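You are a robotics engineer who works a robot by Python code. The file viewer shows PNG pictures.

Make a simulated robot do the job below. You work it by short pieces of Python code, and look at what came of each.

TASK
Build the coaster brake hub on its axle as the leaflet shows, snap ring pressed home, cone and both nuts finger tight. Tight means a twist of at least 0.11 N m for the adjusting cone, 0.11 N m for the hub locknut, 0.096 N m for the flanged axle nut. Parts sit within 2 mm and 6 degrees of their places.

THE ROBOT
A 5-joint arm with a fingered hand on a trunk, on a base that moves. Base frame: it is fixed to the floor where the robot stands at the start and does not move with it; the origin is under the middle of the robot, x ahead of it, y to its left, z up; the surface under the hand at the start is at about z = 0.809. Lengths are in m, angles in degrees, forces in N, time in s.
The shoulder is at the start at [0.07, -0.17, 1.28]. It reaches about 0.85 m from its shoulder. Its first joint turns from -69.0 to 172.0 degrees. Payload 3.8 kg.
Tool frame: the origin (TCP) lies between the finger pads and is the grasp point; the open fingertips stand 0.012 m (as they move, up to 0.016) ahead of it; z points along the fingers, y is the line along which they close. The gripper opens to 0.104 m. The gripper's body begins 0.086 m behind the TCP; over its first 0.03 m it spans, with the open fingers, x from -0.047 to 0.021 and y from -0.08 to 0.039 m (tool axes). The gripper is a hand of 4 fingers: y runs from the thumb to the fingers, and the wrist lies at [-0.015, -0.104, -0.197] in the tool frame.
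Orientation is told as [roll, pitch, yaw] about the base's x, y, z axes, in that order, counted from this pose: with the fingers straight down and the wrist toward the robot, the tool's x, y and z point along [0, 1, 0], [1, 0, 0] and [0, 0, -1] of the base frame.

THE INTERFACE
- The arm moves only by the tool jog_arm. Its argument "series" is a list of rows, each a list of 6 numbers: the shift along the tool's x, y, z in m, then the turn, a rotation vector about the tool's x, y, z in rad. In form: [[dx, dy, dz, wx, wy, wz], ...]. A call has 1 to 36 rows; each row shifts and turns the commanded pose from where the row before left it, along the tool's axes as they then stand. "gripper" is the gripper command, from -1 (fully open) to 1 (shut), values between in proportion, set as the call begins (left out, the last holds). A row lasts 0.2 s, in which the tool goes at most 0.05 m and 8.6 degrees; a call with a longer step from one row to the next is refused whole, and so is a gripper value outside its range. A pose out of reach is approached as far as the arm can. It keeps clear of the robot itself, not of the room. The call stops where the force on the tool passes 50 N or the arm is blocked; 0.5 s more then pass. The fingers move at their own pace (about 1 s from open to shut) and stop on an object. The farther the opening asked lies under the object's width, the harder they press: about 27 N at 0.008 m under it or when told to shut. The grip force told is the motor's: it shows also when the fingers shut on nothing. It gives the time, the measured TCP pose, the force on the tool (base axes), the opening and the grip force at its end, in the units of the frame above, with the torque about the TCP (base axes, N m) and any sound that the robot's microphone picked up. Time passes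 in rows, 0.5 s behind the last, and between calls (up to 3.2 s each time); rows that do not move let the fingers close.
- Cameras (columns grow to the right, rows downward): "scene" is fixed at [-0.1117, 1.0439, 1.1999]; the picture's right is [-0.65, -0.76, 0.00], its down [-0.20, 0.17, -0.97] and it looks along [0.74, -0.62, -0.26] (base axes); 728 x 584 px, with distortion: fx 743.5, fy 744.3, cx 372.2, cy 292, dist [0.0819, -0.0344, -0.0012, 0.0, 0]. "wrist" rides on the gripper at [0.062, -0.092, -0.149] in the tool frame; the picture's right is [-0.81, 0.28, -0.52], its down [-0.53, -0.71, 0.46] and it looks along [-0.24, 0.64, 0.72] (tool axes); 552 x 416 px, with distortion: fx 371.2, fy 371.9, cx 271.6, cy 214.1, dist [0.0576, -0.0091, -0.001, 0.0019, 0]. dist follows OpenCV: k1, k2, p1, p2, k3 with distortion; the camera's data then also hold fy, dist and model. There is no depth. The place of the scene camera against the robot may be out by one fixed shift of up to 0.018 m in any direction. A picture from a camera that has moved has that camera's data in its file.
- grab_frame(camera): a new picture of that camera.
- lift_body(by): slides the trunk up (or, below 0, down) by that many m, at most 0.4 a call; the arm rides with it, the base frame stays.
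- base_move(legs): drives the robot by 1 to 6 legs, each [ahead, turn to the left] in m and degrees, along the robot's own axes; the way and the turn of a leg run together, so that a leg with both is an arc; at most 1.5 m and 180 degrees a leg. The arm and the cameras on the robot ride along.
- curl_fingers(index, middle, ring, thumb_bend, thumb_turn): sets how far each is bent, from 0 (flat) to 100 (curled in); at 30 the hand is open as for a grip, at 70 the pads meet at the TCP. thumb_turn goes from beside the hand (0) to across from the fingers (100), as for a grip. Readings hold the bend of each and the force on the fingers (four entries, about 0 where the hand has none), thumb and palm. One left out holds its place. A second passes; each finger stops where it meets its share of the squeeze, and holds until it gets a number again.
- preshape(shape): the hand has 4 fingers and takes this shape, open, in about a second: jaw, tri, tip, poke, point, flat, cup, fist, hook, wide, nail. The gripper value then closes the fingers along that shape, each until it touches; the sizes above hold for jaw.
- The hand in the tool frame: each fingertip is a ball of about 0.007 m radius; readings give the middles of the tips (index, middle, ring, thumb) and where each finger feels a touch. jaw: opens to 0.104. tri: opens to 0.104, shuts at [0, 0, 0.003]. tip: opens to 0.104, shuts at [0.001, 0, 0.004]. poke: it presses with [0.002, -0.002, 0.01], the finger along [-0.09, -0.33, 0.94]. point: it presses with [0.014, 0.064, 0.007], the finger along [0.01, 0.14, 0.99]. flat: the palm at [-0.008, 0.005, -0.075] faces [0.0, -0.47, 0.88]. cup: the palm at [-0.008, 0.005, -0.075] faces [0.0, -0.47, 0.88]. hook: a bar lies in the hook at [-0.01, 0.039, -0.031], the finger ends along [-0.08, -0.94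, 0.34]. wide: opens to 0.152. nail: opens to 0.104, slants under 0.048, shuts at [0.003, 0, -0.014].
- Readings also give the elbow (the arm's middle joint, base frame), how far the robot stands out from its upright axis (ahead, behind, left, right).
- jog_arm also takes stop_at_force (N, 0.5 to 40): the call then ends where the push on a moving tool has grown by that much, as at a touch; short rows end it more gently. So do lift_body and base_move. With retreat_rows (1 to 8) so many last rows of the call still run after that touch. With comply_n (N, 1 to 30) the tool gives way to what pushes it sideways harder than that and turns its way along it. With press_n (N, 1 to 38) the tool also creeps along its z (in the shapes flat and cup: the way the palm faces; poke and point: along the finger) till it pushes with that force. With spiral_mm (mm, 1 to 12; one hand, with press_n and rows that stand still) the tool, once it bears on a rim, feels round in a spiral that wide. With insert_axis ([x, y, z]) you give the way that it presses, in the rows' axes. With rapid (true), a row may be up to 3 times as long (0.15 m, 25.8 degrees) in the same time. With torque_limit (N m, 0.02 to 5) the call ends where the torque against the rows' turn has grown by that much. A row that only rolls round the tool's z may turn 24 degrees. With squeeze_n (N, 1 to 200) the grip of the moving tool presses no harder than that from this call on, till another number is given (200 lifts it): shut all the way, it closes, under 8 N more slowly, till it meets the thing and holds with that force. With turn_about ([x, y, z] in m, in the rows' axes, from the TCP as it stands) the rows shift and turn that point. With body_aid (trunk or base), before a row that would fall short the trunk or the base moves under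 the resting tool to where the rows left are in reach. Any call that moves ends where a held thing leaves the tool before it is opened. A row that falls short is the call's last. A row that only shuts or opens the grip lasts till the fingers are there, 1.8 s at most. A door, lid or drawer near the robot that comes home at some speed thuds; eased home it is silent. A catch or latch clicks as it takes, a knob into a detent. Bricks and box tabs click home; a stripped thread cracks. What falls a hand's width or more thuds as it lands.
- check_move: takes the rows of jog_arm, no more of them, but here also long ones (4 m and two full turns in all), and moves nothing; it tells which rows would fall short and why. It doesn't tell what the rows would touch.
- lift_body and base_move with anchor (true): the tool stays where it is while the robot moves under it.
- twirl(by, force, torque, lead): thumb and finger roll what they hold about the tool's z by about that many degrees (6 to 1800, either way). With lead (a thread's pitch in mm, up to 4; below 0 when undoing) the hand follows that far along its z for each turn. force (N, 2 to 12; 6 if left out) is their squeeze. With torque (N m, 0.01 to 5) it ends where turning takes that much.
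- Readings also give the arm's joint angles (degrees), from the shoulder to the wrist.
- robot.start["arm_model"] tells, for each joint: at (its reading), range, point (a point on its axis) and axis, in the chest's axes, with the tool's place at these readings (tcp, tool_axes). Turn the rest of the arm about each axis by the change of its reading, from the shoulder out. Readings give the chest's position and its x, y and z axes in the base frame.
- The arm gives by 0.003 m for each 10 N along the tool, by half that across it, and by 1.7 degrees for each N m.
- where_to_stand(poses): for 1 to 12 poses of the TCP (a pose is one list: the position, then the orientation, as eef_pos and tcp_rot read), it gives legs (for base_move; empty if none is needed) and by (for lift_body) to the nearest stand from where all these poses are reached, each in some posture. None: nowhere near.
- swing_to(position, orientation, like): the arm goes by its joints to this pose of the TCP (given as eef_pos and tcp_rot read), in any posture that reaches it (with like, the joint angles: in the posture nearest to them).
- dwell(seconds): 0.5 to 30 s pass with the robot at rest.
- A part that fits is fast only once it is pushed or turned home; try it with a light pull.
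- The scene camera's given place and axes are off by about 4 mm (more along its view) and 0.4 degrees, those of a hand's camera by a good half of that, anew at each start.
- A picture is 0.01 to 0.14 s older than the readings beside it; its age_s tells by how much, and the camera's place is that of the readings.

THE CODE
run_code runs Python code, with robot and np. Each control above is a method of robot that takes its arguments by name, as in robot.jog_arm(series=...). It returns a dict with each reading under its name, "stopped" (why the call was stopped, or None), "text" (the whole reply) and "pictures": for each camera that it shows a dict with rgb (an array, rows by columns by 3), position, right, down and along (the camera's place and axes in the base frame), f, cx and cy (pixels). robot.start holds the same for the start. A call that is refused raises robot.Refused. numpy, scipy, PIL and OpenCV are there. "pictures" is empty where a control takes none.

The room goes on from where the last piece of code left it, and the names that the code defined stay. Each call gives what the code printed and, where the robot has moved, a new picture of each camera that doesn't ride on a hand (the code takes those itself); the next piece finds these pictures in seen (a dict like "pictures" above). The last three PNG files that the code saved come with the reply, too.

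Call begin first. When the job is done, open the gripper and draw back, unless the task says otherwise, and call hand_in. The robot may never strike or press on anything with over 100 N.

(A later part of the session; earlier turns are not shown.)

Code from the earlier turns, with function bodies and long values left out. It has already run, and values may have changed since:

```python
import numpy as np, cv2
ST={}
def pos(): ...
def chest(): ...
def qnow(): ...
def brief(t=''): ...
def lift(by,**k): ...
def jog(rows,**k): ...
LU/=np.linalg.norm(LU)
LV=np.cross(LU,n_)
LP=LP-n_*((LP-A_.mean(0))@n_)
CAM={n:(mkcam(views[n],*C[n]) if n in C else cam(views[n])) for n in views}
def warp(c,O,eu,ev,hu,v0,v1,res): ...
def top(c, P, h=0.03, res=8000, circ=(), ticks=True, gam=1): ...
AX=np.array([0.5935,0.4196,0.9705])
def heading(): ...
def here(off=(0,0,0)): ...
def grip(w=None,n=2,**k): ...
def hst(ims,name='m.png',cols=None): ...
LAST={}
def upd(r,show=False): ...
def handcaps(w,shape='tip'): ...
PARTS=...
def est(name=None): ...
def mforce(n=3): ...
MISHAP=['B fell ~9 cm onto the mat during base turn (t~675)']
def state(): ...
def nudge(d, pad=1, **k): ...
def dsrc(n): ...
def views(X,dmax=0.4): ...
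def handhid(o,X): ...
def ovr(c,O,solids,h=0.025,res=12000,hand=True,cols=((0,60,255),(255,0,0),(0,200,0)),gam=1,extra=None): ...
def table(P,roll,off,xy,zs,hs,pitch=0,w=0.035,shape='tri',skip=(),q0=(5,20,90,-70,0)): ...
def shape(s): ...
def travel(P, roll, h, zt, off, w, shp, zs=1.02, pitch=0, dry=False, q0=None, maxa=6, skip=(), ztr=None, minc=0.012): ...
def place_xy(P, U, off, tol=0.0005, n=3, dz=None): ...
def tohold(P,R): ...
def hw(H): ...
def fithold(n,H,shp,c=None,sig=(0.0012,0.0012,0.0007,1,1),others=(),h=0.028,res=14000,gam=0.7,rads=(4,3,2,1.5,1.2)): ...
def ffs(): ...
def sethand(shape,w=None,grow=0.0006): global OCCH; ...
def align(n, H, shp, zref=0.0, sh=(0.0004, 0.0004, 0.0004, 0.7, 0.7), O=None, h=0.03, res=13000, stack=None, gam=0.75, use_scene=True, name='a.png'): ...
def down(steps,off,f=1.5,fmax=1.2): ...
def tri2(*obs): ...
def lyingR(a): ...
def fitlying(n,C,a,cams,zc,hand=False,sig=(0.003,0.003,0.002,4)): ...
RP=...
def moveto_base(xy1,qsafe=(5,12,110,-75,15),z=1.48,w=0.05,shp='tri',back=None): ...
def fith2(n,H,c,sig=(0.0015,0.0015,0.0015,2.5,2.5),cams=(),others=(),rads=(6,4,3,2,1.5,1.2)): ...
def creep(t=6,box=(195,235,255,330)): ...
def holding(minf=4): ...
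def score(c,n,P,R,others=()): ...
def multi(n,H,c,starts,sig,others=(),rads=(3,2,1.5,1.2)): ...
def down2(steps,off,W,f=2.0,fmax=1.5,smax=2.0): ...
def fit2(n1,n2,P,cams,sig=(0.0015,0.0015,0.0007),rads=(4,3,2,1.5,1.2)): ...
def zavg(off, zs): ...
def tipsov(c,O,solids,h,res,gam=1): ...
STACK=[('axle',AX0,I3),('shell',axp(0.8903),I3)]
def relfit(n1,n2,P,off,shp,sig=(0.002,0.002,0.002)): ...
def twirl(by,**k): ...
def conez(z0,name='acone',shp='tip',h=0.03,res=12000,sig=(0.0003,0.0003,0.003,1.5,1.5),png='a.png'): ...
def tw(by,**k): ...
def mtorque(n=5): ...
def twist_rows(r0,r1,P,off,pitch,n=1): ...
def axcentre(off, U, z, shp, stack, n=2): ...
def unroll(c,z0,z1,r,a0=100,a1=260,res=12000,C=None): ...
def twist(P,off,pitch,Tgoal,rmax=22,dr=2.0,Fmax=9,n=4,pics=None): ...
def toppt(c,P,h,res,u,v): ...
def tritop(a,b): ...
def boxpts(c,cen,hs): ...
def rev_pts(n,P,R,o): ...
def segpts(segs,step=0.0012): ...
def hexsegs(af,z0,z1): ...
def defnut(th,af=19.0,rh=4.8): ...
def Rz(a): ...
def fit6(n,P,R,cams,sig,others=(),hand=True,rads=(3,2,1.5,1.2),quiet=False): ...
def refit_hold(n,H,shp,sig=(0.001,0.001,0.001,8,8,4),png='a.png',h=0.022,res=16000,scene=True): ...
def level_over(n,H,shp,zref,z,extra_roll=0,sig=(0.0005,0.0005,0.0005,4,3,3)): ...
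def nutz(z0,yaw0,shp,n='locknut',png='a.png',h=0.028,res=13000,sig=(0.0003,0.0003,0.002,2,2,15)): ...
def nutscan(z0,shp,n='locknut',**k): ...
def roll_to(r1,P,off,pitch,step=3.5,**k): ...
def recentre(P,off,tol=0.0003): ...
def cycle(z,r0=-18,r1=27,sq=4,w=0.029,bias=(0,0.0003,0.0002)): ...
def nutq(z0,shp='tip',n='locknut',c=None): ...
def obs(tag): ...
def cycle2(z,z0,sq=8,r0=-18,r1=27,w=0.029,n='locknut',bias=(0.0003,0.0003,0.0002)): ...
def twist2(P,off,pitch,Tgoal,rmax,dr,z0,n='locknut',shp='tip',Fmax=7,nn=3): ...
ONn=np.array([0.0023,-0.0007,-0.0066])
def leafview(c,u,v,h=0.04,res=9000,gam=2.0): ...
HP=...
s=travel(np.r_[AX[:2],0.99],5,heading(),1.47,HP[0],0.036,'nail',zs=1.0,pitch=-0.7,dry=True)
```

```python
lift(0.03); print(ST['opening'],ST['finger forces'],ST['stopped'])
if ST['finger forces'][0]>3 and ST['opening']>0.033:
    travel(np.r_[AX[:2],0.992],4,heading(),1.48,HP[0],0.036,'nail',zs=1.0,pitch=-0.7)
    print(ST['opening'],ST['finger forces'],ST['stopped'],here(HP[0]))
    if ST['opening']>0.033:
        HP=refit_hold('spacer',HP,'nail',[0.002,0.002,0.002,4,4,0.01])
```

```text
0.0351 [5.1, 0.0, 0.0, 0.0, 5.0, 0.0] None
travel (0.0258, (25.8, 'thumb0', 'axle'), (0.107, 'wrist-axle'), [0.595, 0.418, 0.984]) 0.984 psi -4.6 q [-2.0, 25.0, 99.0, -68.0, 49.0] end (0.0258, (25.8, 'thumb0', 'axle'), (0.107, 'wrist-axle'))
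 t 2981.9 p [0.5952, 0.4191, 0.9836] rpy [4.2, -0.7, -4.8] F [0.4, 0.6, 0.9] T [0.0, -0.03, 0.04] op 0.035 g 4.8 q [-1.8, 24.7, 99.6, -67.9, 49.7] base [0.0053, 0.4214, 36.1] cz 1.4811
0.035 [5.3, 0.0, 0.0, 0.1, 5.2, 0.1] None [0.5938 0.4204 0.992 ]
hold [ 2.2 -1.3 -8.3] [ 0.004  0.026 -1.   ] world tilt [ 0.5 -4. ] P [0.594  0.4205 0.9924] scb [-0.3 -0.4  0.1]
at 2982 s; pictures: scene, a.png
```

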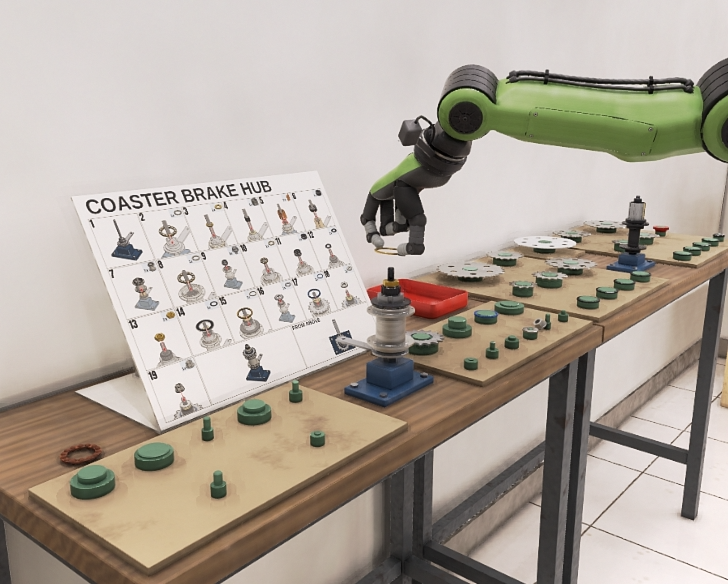

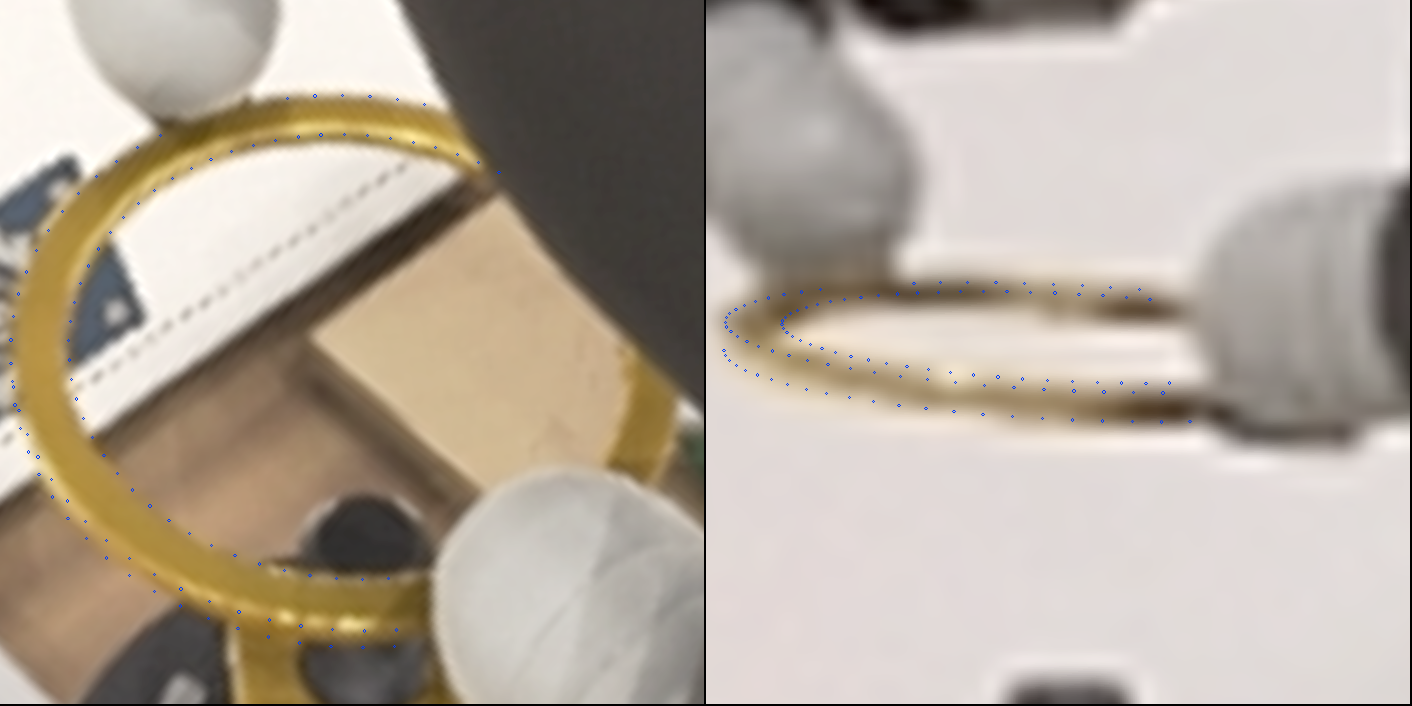

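```python
print(ST['fingertips']); print({k:v for k,v in PARTS.items() if k.startswith('hub') or k in('axle','shell')})
for c_ in handcaps(0.036,'nail'): print(c_[0],np.round(c_[1],4),np.round(c_[2],4),c_[3])
W=mforce(); print(W)
down2([0.015,0.012],HP[0],W,2,1.0)
e=align('spacer',HP,'nail',0.0); print(e)
```

```text
[[0.002, 0.0243, -0.0134], [-0.0095, -0.0033, -0.0566], [-0.0247, -0.0053, -0.0642], [0.0008, -0.0264, -0.0131]]
{'axle': (np.float64(0.5935), np.float64(0.4196), 0.0045, np.float64(0.9705)), 'hub': (np.float64(0.5935), np.float64(0.4196), 0.032, 0.919), 'hub2': (np.float64(0.5935), np.float64(0.4196), 0.0175, 0.936), 'hub3': (np.float64(0.5935), np.float64(0.4196), 0.013, 0.945), 'hub4': (np.float64(0.5935), np.float64(0.4196), 0.011, 0.953), 'hub5': (np.float64(0.5935), np.float64(0.4196), 0.027, 0.926)}
index0 [ 0.002  0.025 -0.014] [ 0.003  0.042 -0.019] 0.0072
thumb0 [ 0.002 -0.025 -0.015] [ 0.002 -0.047 -0.021] 0.008
index1 [ 0.003  0.042 -0.019] [ 0.008  0.053 -0.04 ] 0.008
thumb1 [ 0.002 -0.047 -0.021] [ 0.002 -0.045 -0.055] 0.01
index2 [ 0.008  0.053 -0.04 ] [ 0.012  0.037 -0.078] 0.009
thumb2 [ 0.002 -0.045 -0.055] [ 0.004 -0.025 -0.09 ] 0.019
middle0 [-0.009 -0.004 -0.05 ] [-0.009  0.002 -0.033] 0.008
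middle1 [-0.009  0.002 -0.033] [-0.009  0.03  -0.032] 0.008
middle2 [-0.009  0.03  -0.032] [-0.009  0.037 -0.078] 0.009
ring0 [-0.026 -0.004 -0.05 ] [-0.026  0.002 -0.033] 0.008
ring1 [-0.026  0.002 -0.033] [-0.026  0.03  -0.032] 0.008
ring2 [-0.026  0.03  -0.032] [-0.026  0.037 -0.078] 0.009
palm [-0.033  0.035 -0.082] [-0.0231 -0.035  -0.118 ] 0.016
palm [-0.012  0.035 -0.082] [-0.0084 -0.035  -0.118 ] 0.016
palm [ 0.009  0.035 -0.082] [ 0.0063 -0.035  -0.118 ] 0.016
[ 0.08 -0.22  0.32]
[0.5943 0.4202 0.9771] [-0.22  0.   -0.35] [5.3, 0.0, 0.0, 0.1, 5.2, 0.0] 
[0.5934 0.4209 0.9656] [-0.02  0.22 -0.46] [5.3, 0.1, 0.1, 0.0, 5.2, 0.0] 
n 50 off [0.66 0.1 ] z 0.9658 dhold [-0.3 -0.   0.3] cam [-0.  -0.  -0.4] axis [ 0.4 -4.3]
[0.0007 0.0001]
at 2987 s; pictures: scene, a.png
```

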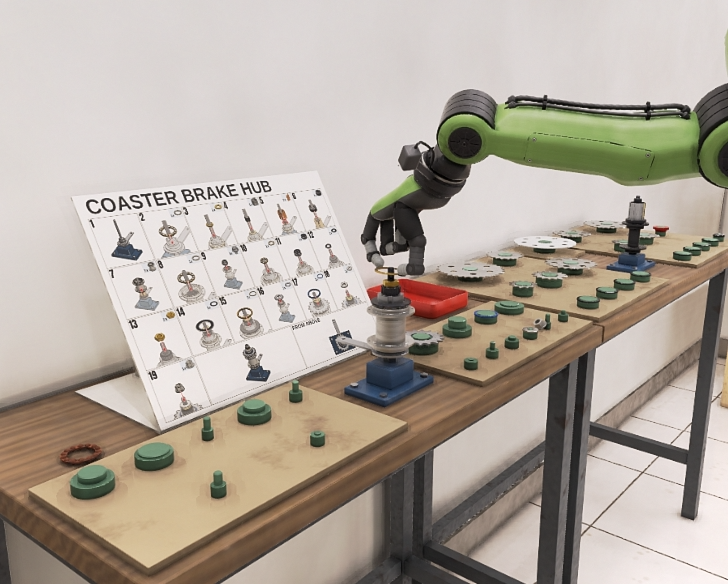

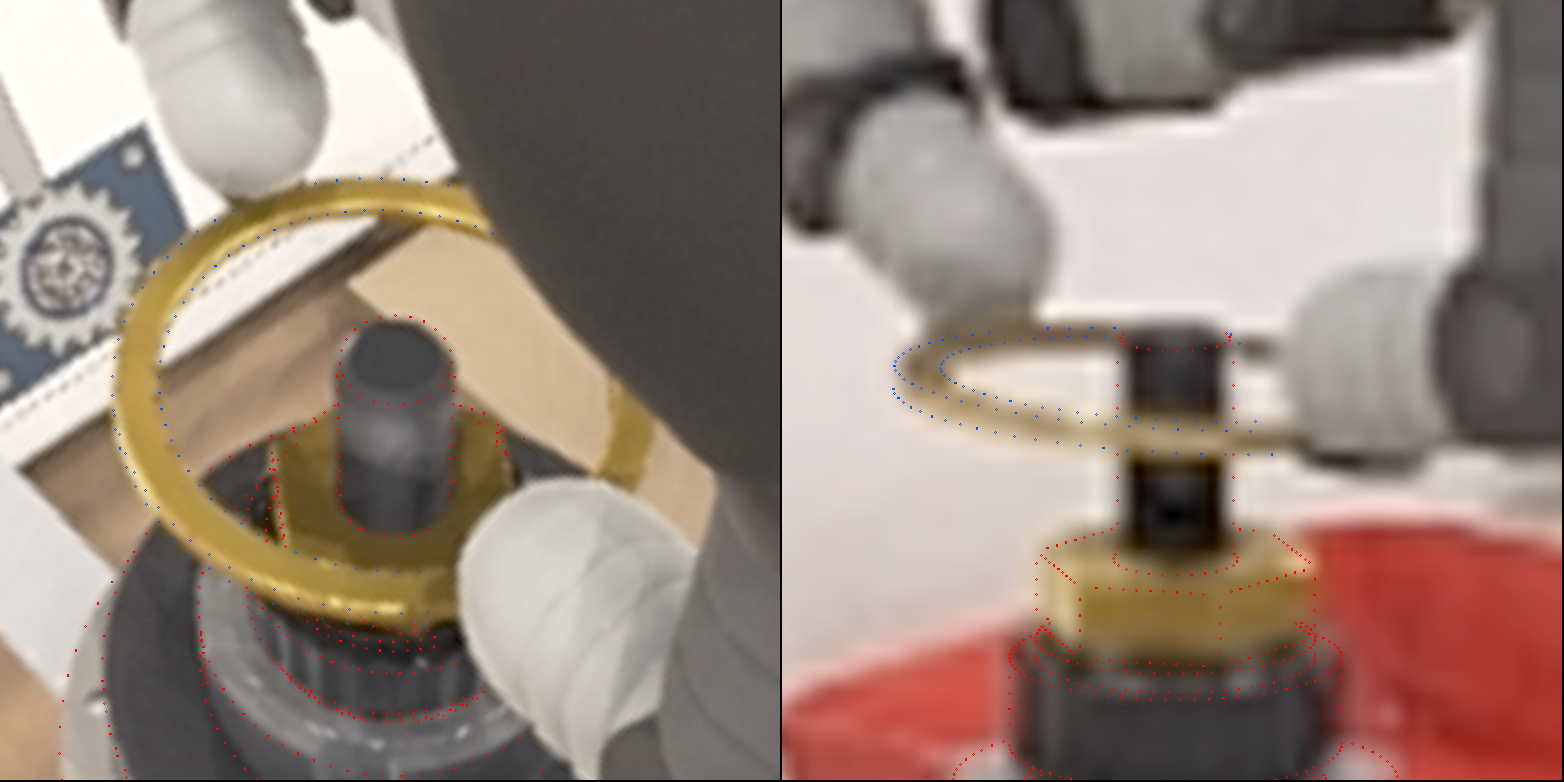

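```python
HP=LAST['H']
nudge([-0.0005,-0.0001,0])
W=mforce()
def downf(steps,off,W,fmax=1.0,fmid=0.6):
    for d in steps:
        lift(-d,stop_at_force=2); st=ST['stopped']; F=mforce()-W; ff=ST['finger forces']
        print(np.round(here(off),4),np.round(F,2),ff,st or '')
        if st or F[2]>fmax or np.hypot(F[0],F[1])>1.5 or max(ff[1],ff[2])>fmid: return False
    return True
ok=downf([0.008,0.004,0.003,0.003,0.003,0.003],HP[0],W)
e=align('spacer',HP,'nail',0.0); print(e, ST['touch'])
```

```text
[0.5932 0.4197 0.9586] [ 0.26 -0.21 -0.25] [5.3, 0.1, 0.0, 0.0, 5.1, 0.1] 
[0.5941 0.4209 0.9534] [0.41 0.08 0.15] [4.6, 0.0, 0.0, 0.1, 4.6, 0.0] 
[0.5933 0.4209 0.9515] [ 0.6  -0.12 -0.28] [4.7, 0.0, 0.0, 0.0, 4.7, 0.1] 
[0.5944 0.42   0.9481] [ 0.21 -0.44 -0.38] [4.9, 0.0, 0.0, 0.1, 4.9, 0.1] 
[0.5936 0.4206 0.9446] [ 0.17 -0.16  0.21] [4.9, 0.1, 0.1, 0.0, 4.8, 0.1] 
[0.5934 0.4199 0.941 ] [ 0.45 -0.17  0.15] [5.0, 0.0, 0.0, 0.0, 4.8, 0.1] 
n 42 off [0.48 0.48] z 0.9418 dhold [0.  0.5 0.1] cam [-0.  -0.  -0.2] axis [ 0.3 -4.5]
[0.0005 0.0005] [[0.0005, 0.0199, -0.0065], None, None, [0.0038, -0.0223, -0.0066]]
at 2998 s; pictures: scene, a.png
```

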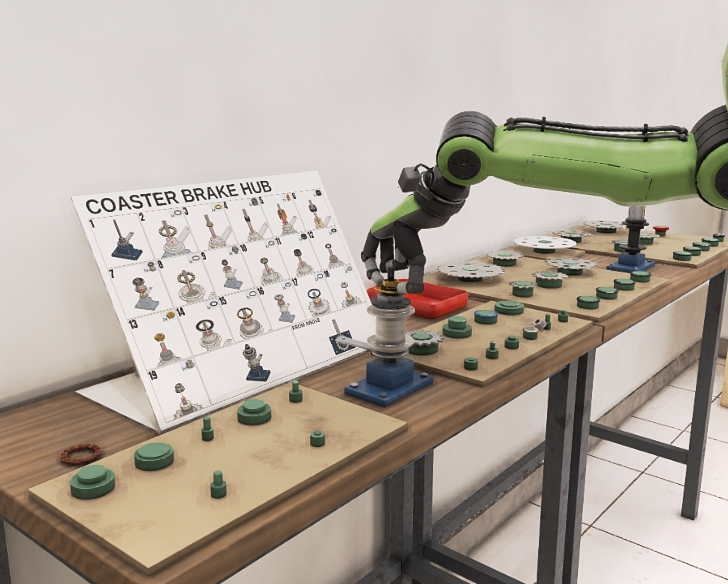

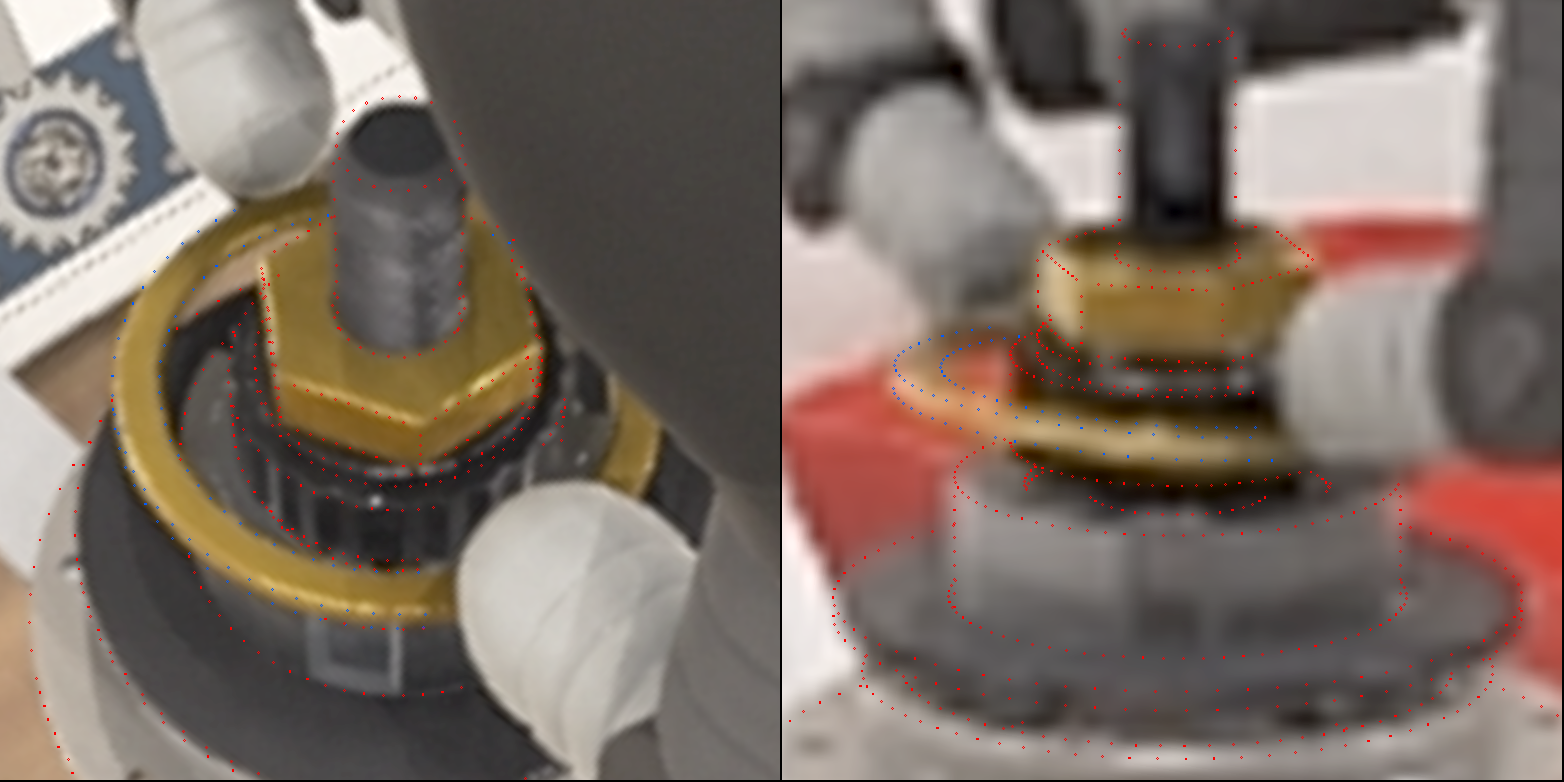

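```python
HP=LAST['H']
nudge([-0.0004,-0.0004,0])
e=align('spacer',HP,'nail',0.0)
W=(mforce()+mforce())/2
ok=downf([0.002,0.002,0.0015,0.0015,0.0015,0.0015],HP[0],W)
e=align('spacer',HP,'nail',0.0); print(e, ST['touch'])
```

```text
n 42 off [0.45 0.51] z 0.9418 dhold [-0.  0.  0.] cam [-0.1 -0.  -0.2] axis [ 0.2 -4.6]
[0.5952 0.421  0.9393] [ 0.15 -0.04  0.31] [4.9, 0.0, 0.0, 0.1, 4.8, 0.0] 
[0.5934 0.4206 0.9379] [-0.51  0.3   0.23] [4.9, 0.1, 0.0, 0.1, 4.8, 0.1] 
[0.5943 0.4198 0.9364] [ 0.01 -0.16  0.42] [4.9, 0.1, 0.1, 0.0, 4.8, 0.0] 
[0.5929 0.421  0.9357] [-0.1   0.12  0.14] [4.8, 0.0, 0.0, 0.1, 4.9, 0.1] 
[0.5947 0.4207 0.9328] [-0.06  0.2   0.06] [4.7, 0.0, 0.0, 0.0, 4.6, 0.0] 
[0.5946 0.4197 0.9325] [-0.29  0.03  0.09] [4.6, 0.1, 0.1, 0.0, 4.7, 0.0] 
n 36 off [0.17 0.1 ] z 0.9315 dhold [ 0.1 -0.1 -0.2] cam [-0.2 -0.2 -0.5] axis [-0.2 -4. ]
[0.0002 0.0001] [[0.0009, 0.0201, -0.0086], None, None, [0.0033, -0.0221, -0.0072]]
at 3008 s; pictures: scene, a.png
```

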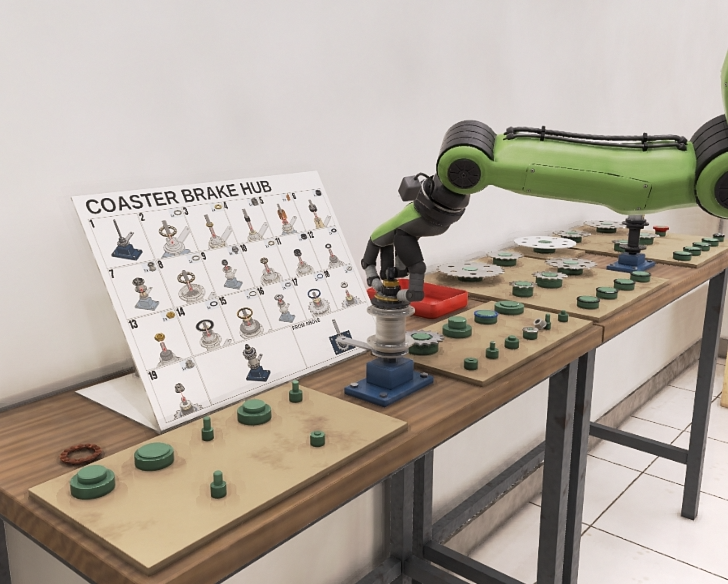

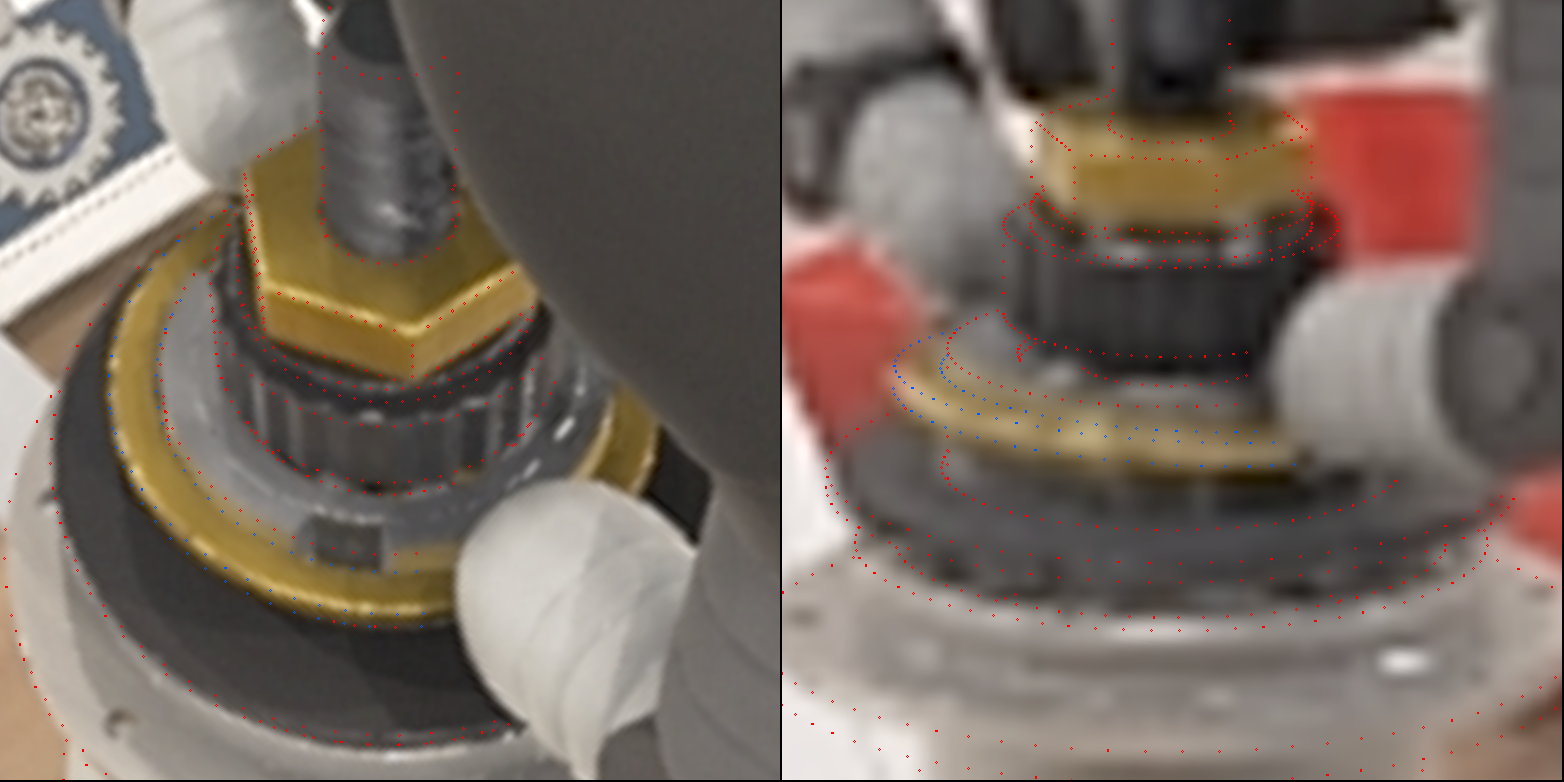

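```python
HP=LAST['H']
ok=downf([0.0012,0.0012,0.001,0.001],HP[0],W,fmax=0.9,fmid=0.4)
e=align('spacer',HP,'nail',0.0); print(e, ST['touch'])
```

```text
STOPPED: the force on the tool changed by as much as was asked; the commanded pose is now the measured one
[0.5932 0.4197 0.931 ] [-0.04 -0.2   0.75] [4.7, 0.8, 0.0, 0.0, 4.6, 0.0] the force on the tool changed by as much as was asked; the commanded pose is now the measured one
n 35 off [0.1 0. ] z 0.9307 dhold [-0.1 -0.   0.1] cam [-0.2 -0.  -0.3] axis [-0.7 -3.9]
[0.0001 0.    ] [[0.0007, 0.0193, -0.0079], [-0.0066, 0.0019, -0.0309], None, [0.0027, -0.0215, -0.0064]]
at 3009 s; pictures: scene, a.png
```

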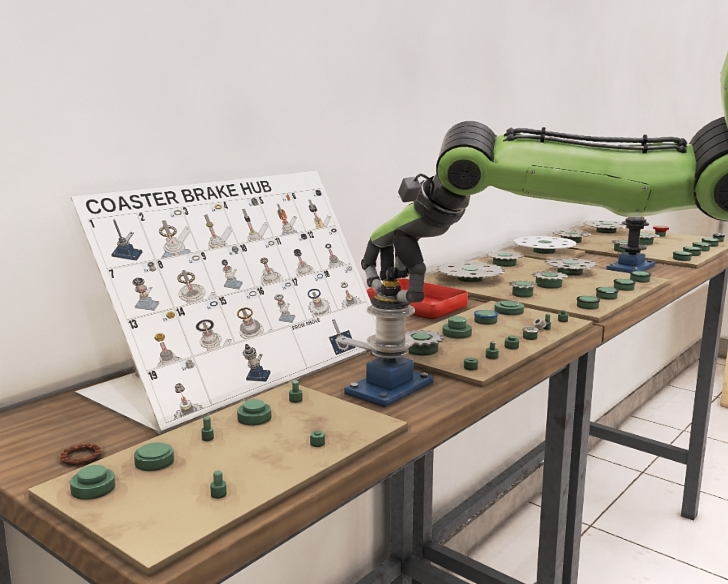

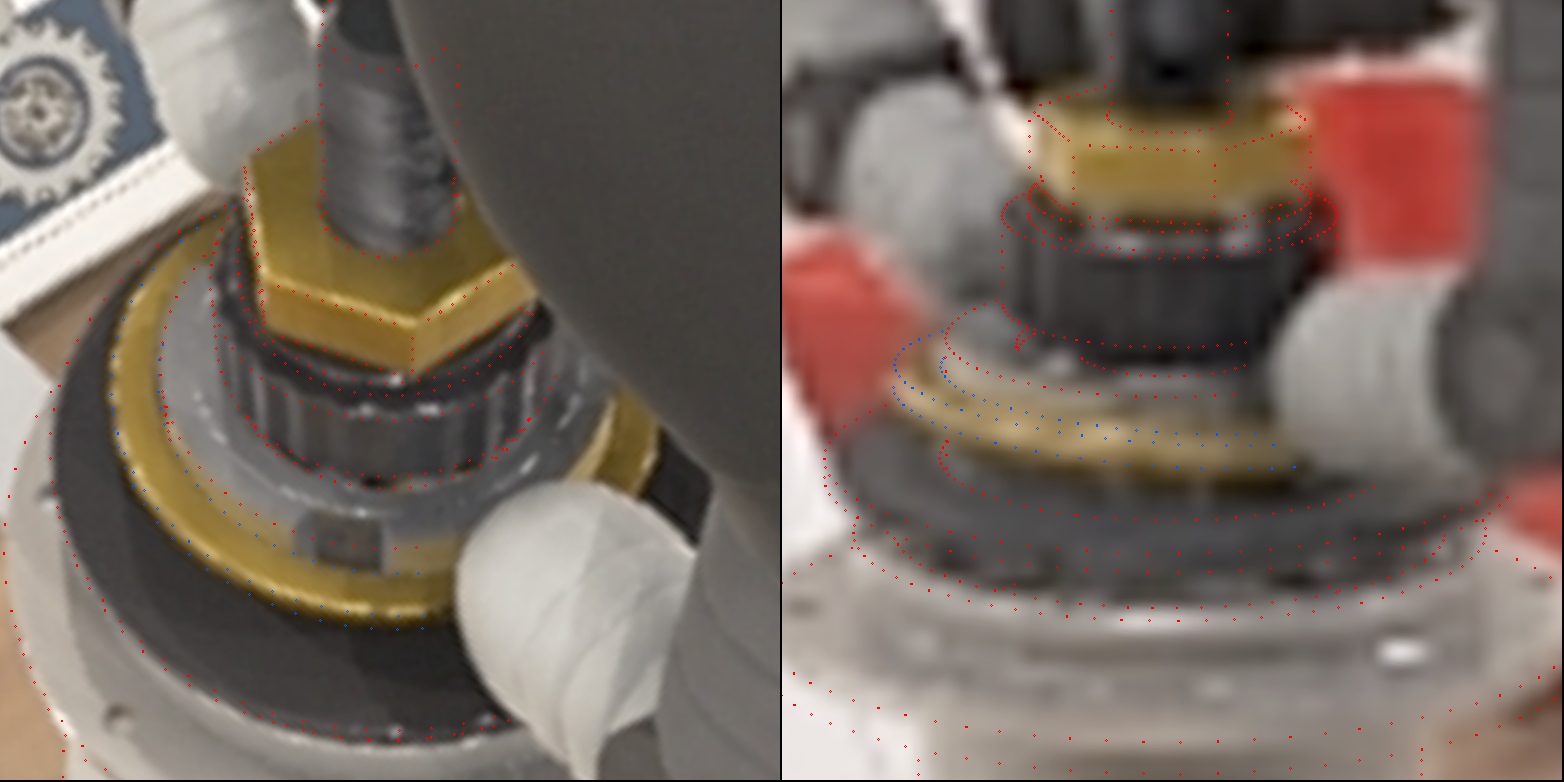

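```python
lift(0.0008)
r=grip(0.044,3); print(ST['opening'],ST['finger forces'],r.get('sound'),r['text'][-200:])
P,R=conez(0.9263,name='spacer',shp='nail',sig=[0.001,0.001,0.003,3,3,0.01]); print(P,R[:,2])
print(ST['finger forces'])
```

```text
0.0441 [0.1, 8.3, 0.1, 0.0, 0.0, 0.1] None 213, 36.1]
stands out: [0.529, 0.272, 0.309, 0.412]
chest position: [0.0026, 0.4241, 1.4199]
chest axes: [[0.8088, 0.5881, 0.0012], [-0.5881, 0.8088, -0.0003], [-0.0012, -0.0005, 1.0]]
stops so far: 1
spacer [0.594  0.4197 0.9269] d [0.5 0.1 0.6] sd [0.79 0.29 1.35] tilt [-1.2  0.2]
[0.594  0.4197 0.9269] [0.0033 0.0217 0.9998]
[0.1, 8.3, 0.1, 0.0, 0.0, 0.1]
at 3012 s; pictures: scene, a.png
```

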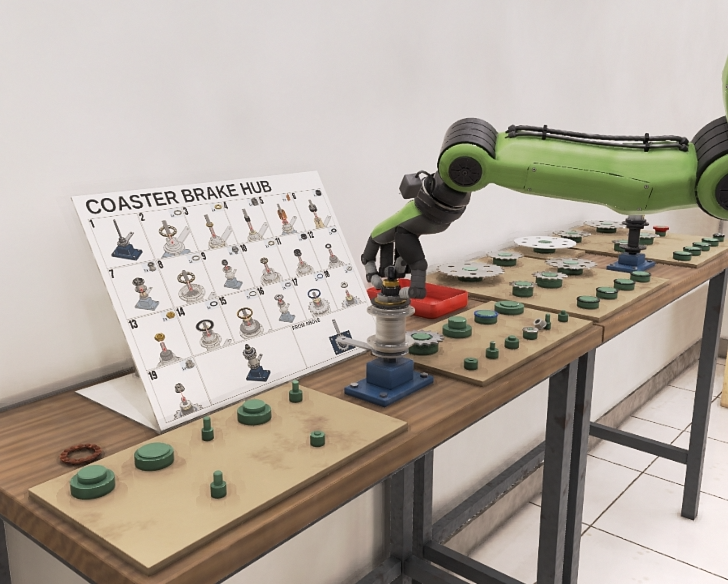

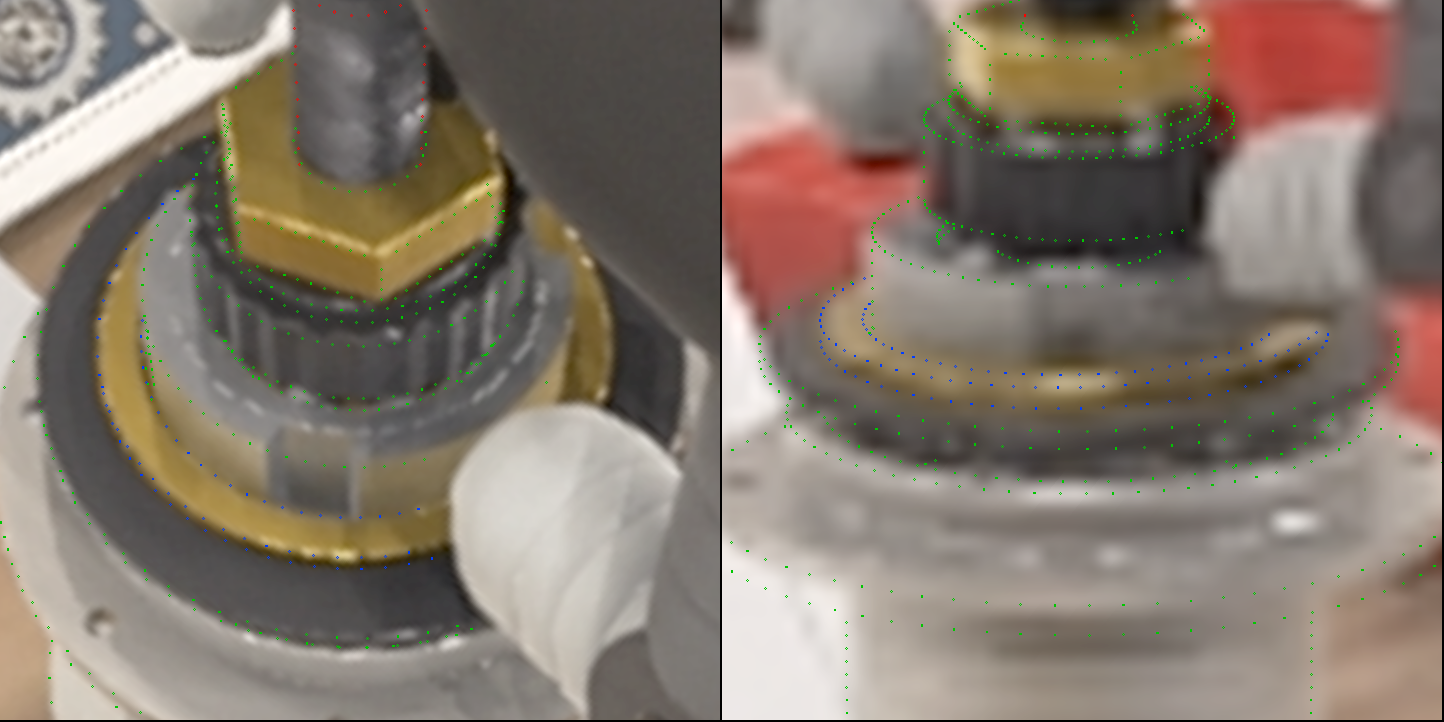

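```python
print(ST['touch'],mforce())
lift(0.004); print(ST['finger forces'],ST['touch'],mforce())
lift(0.006); print(ST['finger forces'],ST['touch'],mforce())
if max(ST['finger forces'])<2:
    lift(0.02); print(ST['finger forces']); lift(0.025); print(ST['finger forces'],here(ONn))
    P,R=conez(0.9263,name='spacer',shp='nail',sig=[0.001,0.001,0.003,3,3,0.01]); print(P,R[:,2])
MISHAP.append('middle finger pressed ~8 N on the locknut when the nails opened to release the spacer')
```

```text
[None, [-0.0067, 0.0011, -0.0257], None, None] [-2.57 -1.89  7.45]
[0.0, 3.7, 0.0, 0.0, 0.0, 0.0] [None, [-0.007, 0.0016, -0.0239], None, None] [ 1.5  -2.16  2.64]
Traceback (most recent call last):
  File "code443", line 3, in <module>
    lift(0.006); print(ST['finger forces'],ST['touch'],mforce())
                                           ~~^^^^^^^^^
KeyError: 'touch'
at 3015 s; pictures: scene
```

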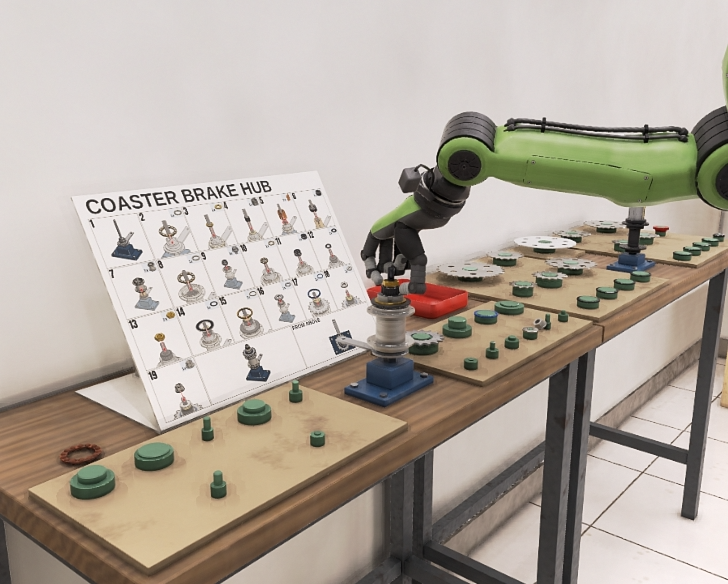

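```python
print(ST['finger forces'])
lift(0.02); print(ST['finger forces']); lift(0.025); print(ST['finger forces'],here(ONn))
P,R=conez(0.9263,name='spacer',shp='nail',sig=[0.001,0.001,0.003,3,3,0.01]); print(P,R[:,2])
MISHAP.append('middle finger pressed ~8 N on the locknut when the nails opened to release the spacer')
CAM['sp_done']=est()
print(dsrc('ovr')); print(dsrc('top')); print(dsrc('unroll')); print(dsrc('leafview')); print(dsrc('hst')); print(list(CAM.keys()))
```

```text
[0.0, 0.0, 0.0, 0.0, 0.1, 0.0]
[0.1, 0.0, 0.0, 0.1, 0.1, 0.0]
[0.1, 0.0, 0.0, 0.0, 0.1, 0.0] [0.595  0.4206 0.9841]
spacer [0.5941 0.4197 0.9266] d [0.6 0.1 0.3] sd [0.5  0.21 1.27] tilt [0.3 0.2]
[0.5941 0.4197 0.9266] [ 0.003 -0.005  1.   ]
ovr : np array O float () =>O; np array c position [] () =>('o', 'O'); o - =>('f', 'f'); np linalg norm f () /= =>f; np cross f EZ () =>('eu', 'eu'); np linalg norm eu () /= =>eu; np cross ('eu', 'f') () =>ev; warp ('c', 'O') ('eu', 'ev') ('h', 'h') neg ('h', 'res') () =>a; gam 1 bool(!=) ? 255 np clip a 0 255 () 255.0 / gam ** * =>a; Image fromarray np asarray a () astype np uint8 () () =>im; enumerate solids () =>i; =>n; =>P; =>R; vis_pts c n P R enumerate solids () =>j; =>s; j i bool(!=) ? s ; =>s; =>j; hand () =>X; =>T; len X () ? mark ('im', 'c') O X R T @ P + ('h', 'res') 7e-05 cols min i len cols () 1 - () [] () ; ; extra ? mark ('im', 'c') ('O', 'extra') ('h', 'res') 0.0003 (255, 0, 255) () ; np array im () ret ; =>s; =>j;
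None
top : np array P float () =>P; warp ('c', 'P') np array (0, -1.0, 0) () np array (1.0, 0, 0) () ('h', 'h') neg ('h', 'res') () =>a; gam 1 bool(!=) ? 255 a 255.0 / gam ** * astype np uint8 () =>a; Image fromarray a () =>im; ImageDraw Draw im () =>('d', 'h'); res * =>m; circ =>('r', 'd'); ellipse ('m', 'r') res * - ('m', 'r') res * - ('m', 'r') res * + ('m', 'r') res * + (255, 0, 0) ('outline',) () ; ; d line m 5 - ('m', 'm') 5 + m (255, 0, 0) ('fill',) () ; d line ('m', 'm') 5 - ('m', 'm') 5 + (255, 0, 0) ('fill',) () ; ticks ? range int h 200 * () neg int h 200 * () 1 + () =>k; ('m', 'k') 0.005 * res * + =>('t', 'd'); line t 0 t 6 (255, 0, 0) ('fill',) () ; d line 0 t 6 t (255, 0, 0) ('fill',) () ; k 2 % 0 bool(==) ? d text t 6 - 7 str -5 k * () (255, 0, 0) ('fill',) () ; d text 8 t 5 - str -5 k * () (255, 0, 0) ('fill',) () ; ; np array im () ret
None
unroll : C ? AX C =>C; np radians np arange ('a0', 'a1') np degrees 1 ('res', 'r') * / () () () =>a; np arange ('z1', 'z0') -1 res / () =>z; np meshgrid ('a', 'z') () =>('A', 'Z'); np stack C 0 [] r np cos A () * + C 1 [] r np sin A () * + Z -1 () =>X; pj c np array c position [] () Rc c () X () astype np float32 () =>uv; cv2 remap c rgb [] uv (Ellipsis, 0) [] uv (Ellipsis, 1) [] cv2 INTER_CUBIC () =>im; 255 np clip im 255.0 / 2.2 * 0 1 () 0.8 ** * astype np uint8 () ret
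None
leafview : warp c LP u LU * + v LV * + LU LV neg ('h', 'h') neg ('h', 'res') () =>a; 255 np clip a 0 255 () 255.0 / gam ** * astype np uint8 () ret
None
hst : cols ? ; len ims () =>cols; =>rows; range 0 len ims () cols () =>i; ('ims', 'i') ('i', 'cols') + =>g; max <code> g () () =>('H', 'rows'); append np hstack g =>a; np pad a 0 ('H', 'a') shape 0 [] - 2 + (0, 2) (0, 0) () ; =>a; () () ; ; max <code> rows () () =>Wd; Image fromarray np vstack rows =>r; np pad r (0, 0) 0 ('Wd', 'r') shape 1 [] - (0, 0) () ; =>r; () () =>im; max im size () 1900 bool(>) ? 1900 max im size () / =>('k', 'im'); resize int im width k * () int im height k * () Image LANCZOS () =>im; im save name () ; ; =>a; ; =>r;
None
['w1', 'L1', 'L2', 'L3', 'L4', 's1', 's2', 's3', 's4', 's5', 's6', 's7', 'c0', 'c1', 'c2', 'c3', 'c4', 'c5', 'c6', 'c7', 'c8', 'c9', 'S', 'd0', 'd1', 'd2', 'd3', 'd4', 'd5', 'e1', 'e2', 'e3', 'f1', 'f2', 'f3', 'g1', 'g2', 'g3', 'g4', 'g5', 'g6', 'g7', 'b1', 'b2', 'k1', 'k2', 'Bseat', 'drv1', 'drv2', 'r1', 'r2', 'r3', 'r4', 'r5', 'r6', 't1', 't2', 'sh1', 'drv_a', 'drv_b', 'sc_a', 'ac1', 'tw0', 'tw1', 'tw2', 'tw3', 'tw4', 'bw1', 'n1', 'n2', 'n3', 'cap1', 'sp1', 'sp_done']
at 3017 s; pictures: scene, a.png
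```

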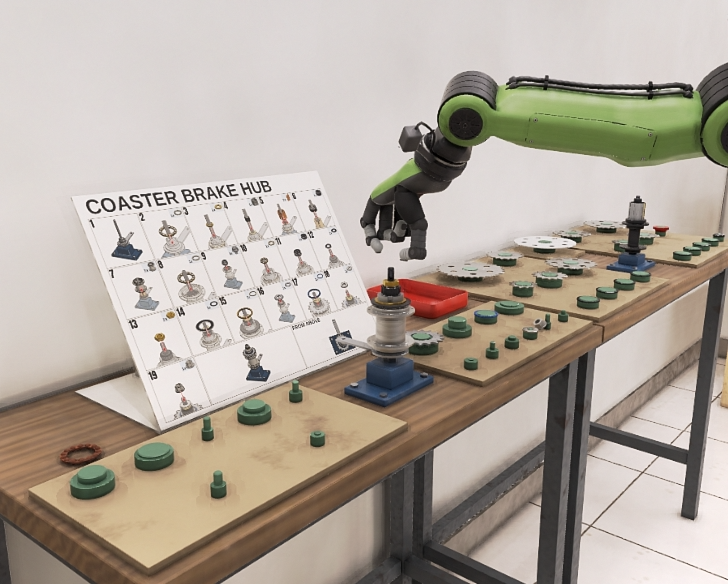

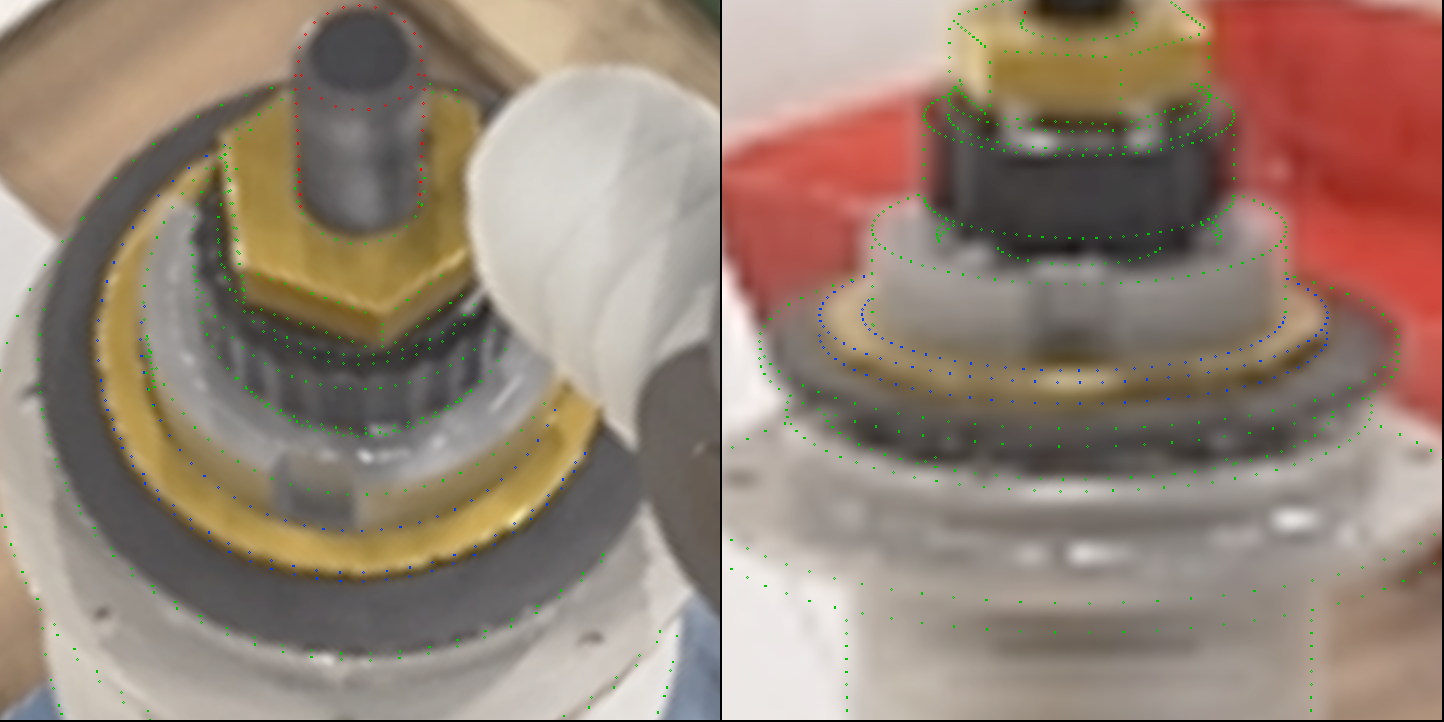

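```python
STACK.append(('spacer',np.r_[AX[:2],0.9264],np.eye(3)))
c=CAM['sp_done']
import inspect
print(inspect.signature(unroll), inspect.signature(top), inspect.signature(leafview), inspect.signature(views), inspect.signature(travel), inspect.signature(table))
print(RP)
ims=[top(c,np.r_[AX[:2],0.935],0.025,14000), top(CAM['n1'],np.r_[0.6629,0.2955,0.8307],0.045,8000)]
hst(ims,'a.png')
print(LP,LU,LV)
for k in ['L1','L2','L3','L4']: print(k,CAM[k]['position'])
```

```text
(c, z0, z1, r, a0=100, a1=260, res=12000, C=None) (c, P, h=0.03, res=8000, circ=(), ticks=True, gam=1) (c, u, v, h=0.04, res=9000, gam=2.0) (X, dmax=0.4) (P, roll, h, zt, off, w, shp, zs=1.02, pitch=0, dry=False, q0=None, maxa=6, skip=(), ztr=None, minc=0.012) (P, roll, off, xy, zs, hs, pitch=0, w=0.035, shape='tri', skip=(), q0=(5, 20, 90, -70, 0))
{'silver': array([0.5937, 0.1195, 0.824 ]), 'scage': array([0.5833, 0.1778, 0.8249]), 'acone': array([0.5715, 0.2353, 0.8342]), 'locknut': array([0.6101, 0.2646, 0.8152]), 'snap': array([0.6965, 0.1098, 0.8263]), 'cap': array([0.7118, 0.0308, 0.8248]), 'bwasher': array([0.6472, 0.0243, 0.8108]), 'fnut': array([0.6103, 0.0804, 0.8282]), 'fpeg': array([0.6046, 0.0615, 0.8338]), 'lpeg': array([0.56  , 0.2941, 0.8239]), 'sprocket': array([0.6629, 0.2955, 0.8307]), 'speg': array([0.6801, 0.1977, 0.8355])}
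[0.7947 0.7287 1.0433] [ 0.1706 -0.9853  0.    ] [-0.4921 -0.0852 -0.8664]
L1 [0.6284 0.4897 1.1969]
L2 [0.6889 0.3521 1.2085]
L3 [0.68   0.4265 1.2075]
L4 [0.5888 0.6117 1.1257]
at 3017 s; pictures: a.png
```

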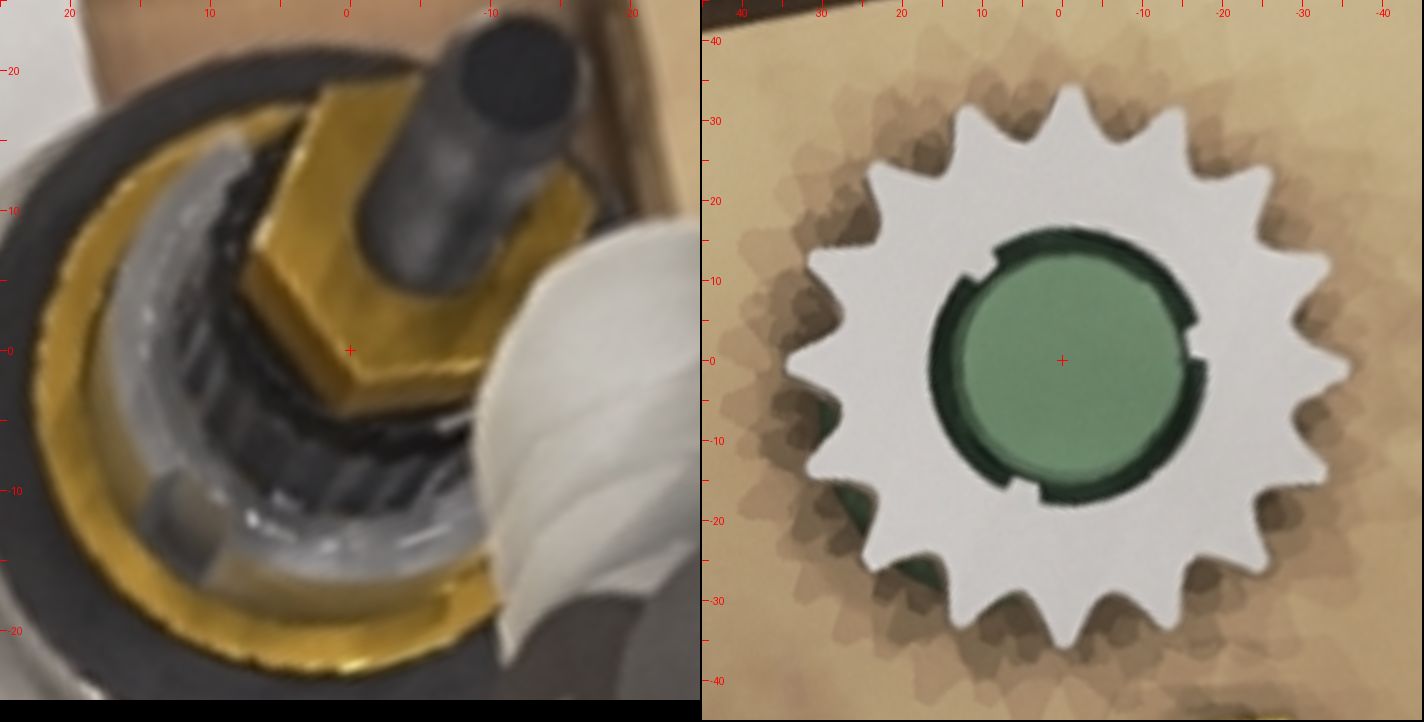

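```python
a=[]
for k in ['L4','L1']:
    c=CAM[k]
    a.append(warp(c,LP+0.2*LU+0.13*LV,LU,LV,(-0.22,0.22,-0.15,0.15),2000) if False else leafview(c,0.17,0.135,0.18,2400,gam=1.5))
hst(a,'a.png')
print(views(np.r_[0.6629,0.2955,0.83]))
```

```text
[(np.float64(0.157), 'n3', [170.0, 177.0]), (np.float64(0.174), 'n2', [154.0, 200.0]), (np.float64(0.227), 'n1', [135.0, 250.0]), (np.float64(0.247), 'ac1', [177.0, 139.0]), (np.float64(0.266), 'f2', [275.0, 254.0]), (np.float64(0.284), 'r5', [55.0, 107.0]), (np.float64(0.297), 'd2', [385.0, 173.0]), (np.float64(0.298), 'c1', [50.0, 165.0]), (np.float64(0.306), 'k2', [165.0, 260.0]), (np.float64(0.324), 'k1', [82.0, 230.0]), (np.float64(0.349), 'tw2', [339.0, 389.0]), (np.float64(0.349), 'tw3', [339.0, 388.0]), (np.float64(0.35), 'tw0', [339.0, 389.0]), (np.float64(0.35), 'tw1', [339.0, 390.0]), (np.float64(0.356), 'drv_a', [333.0, 388.0]), (np.float64(0.359), 'sc_a', [332.0, 388.0]), (np.float64(0.373), 'd1', [400.0, 261.0]), (np.float64(0.379), 'sp_done', [322.0, 330.0]), (np.float64(0.38), 'c9', [173.0, 307.0]), (np.float64(0.383), 'f1', [197.0, 266.0]), (np.float64(0.387), 'c7', [190.0, 384.0]), (np.float64(0.39), 'c5', [157.0, 336.0]), (np.float64(0.392), 'g1', [381.0, 126.0]), (np.float64(0.394), 'e3', [392.0, 341.0]), (np.float64(0.398), 's4', [100.0, 236.0])]
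at 3017 s; pictures: a.png
```

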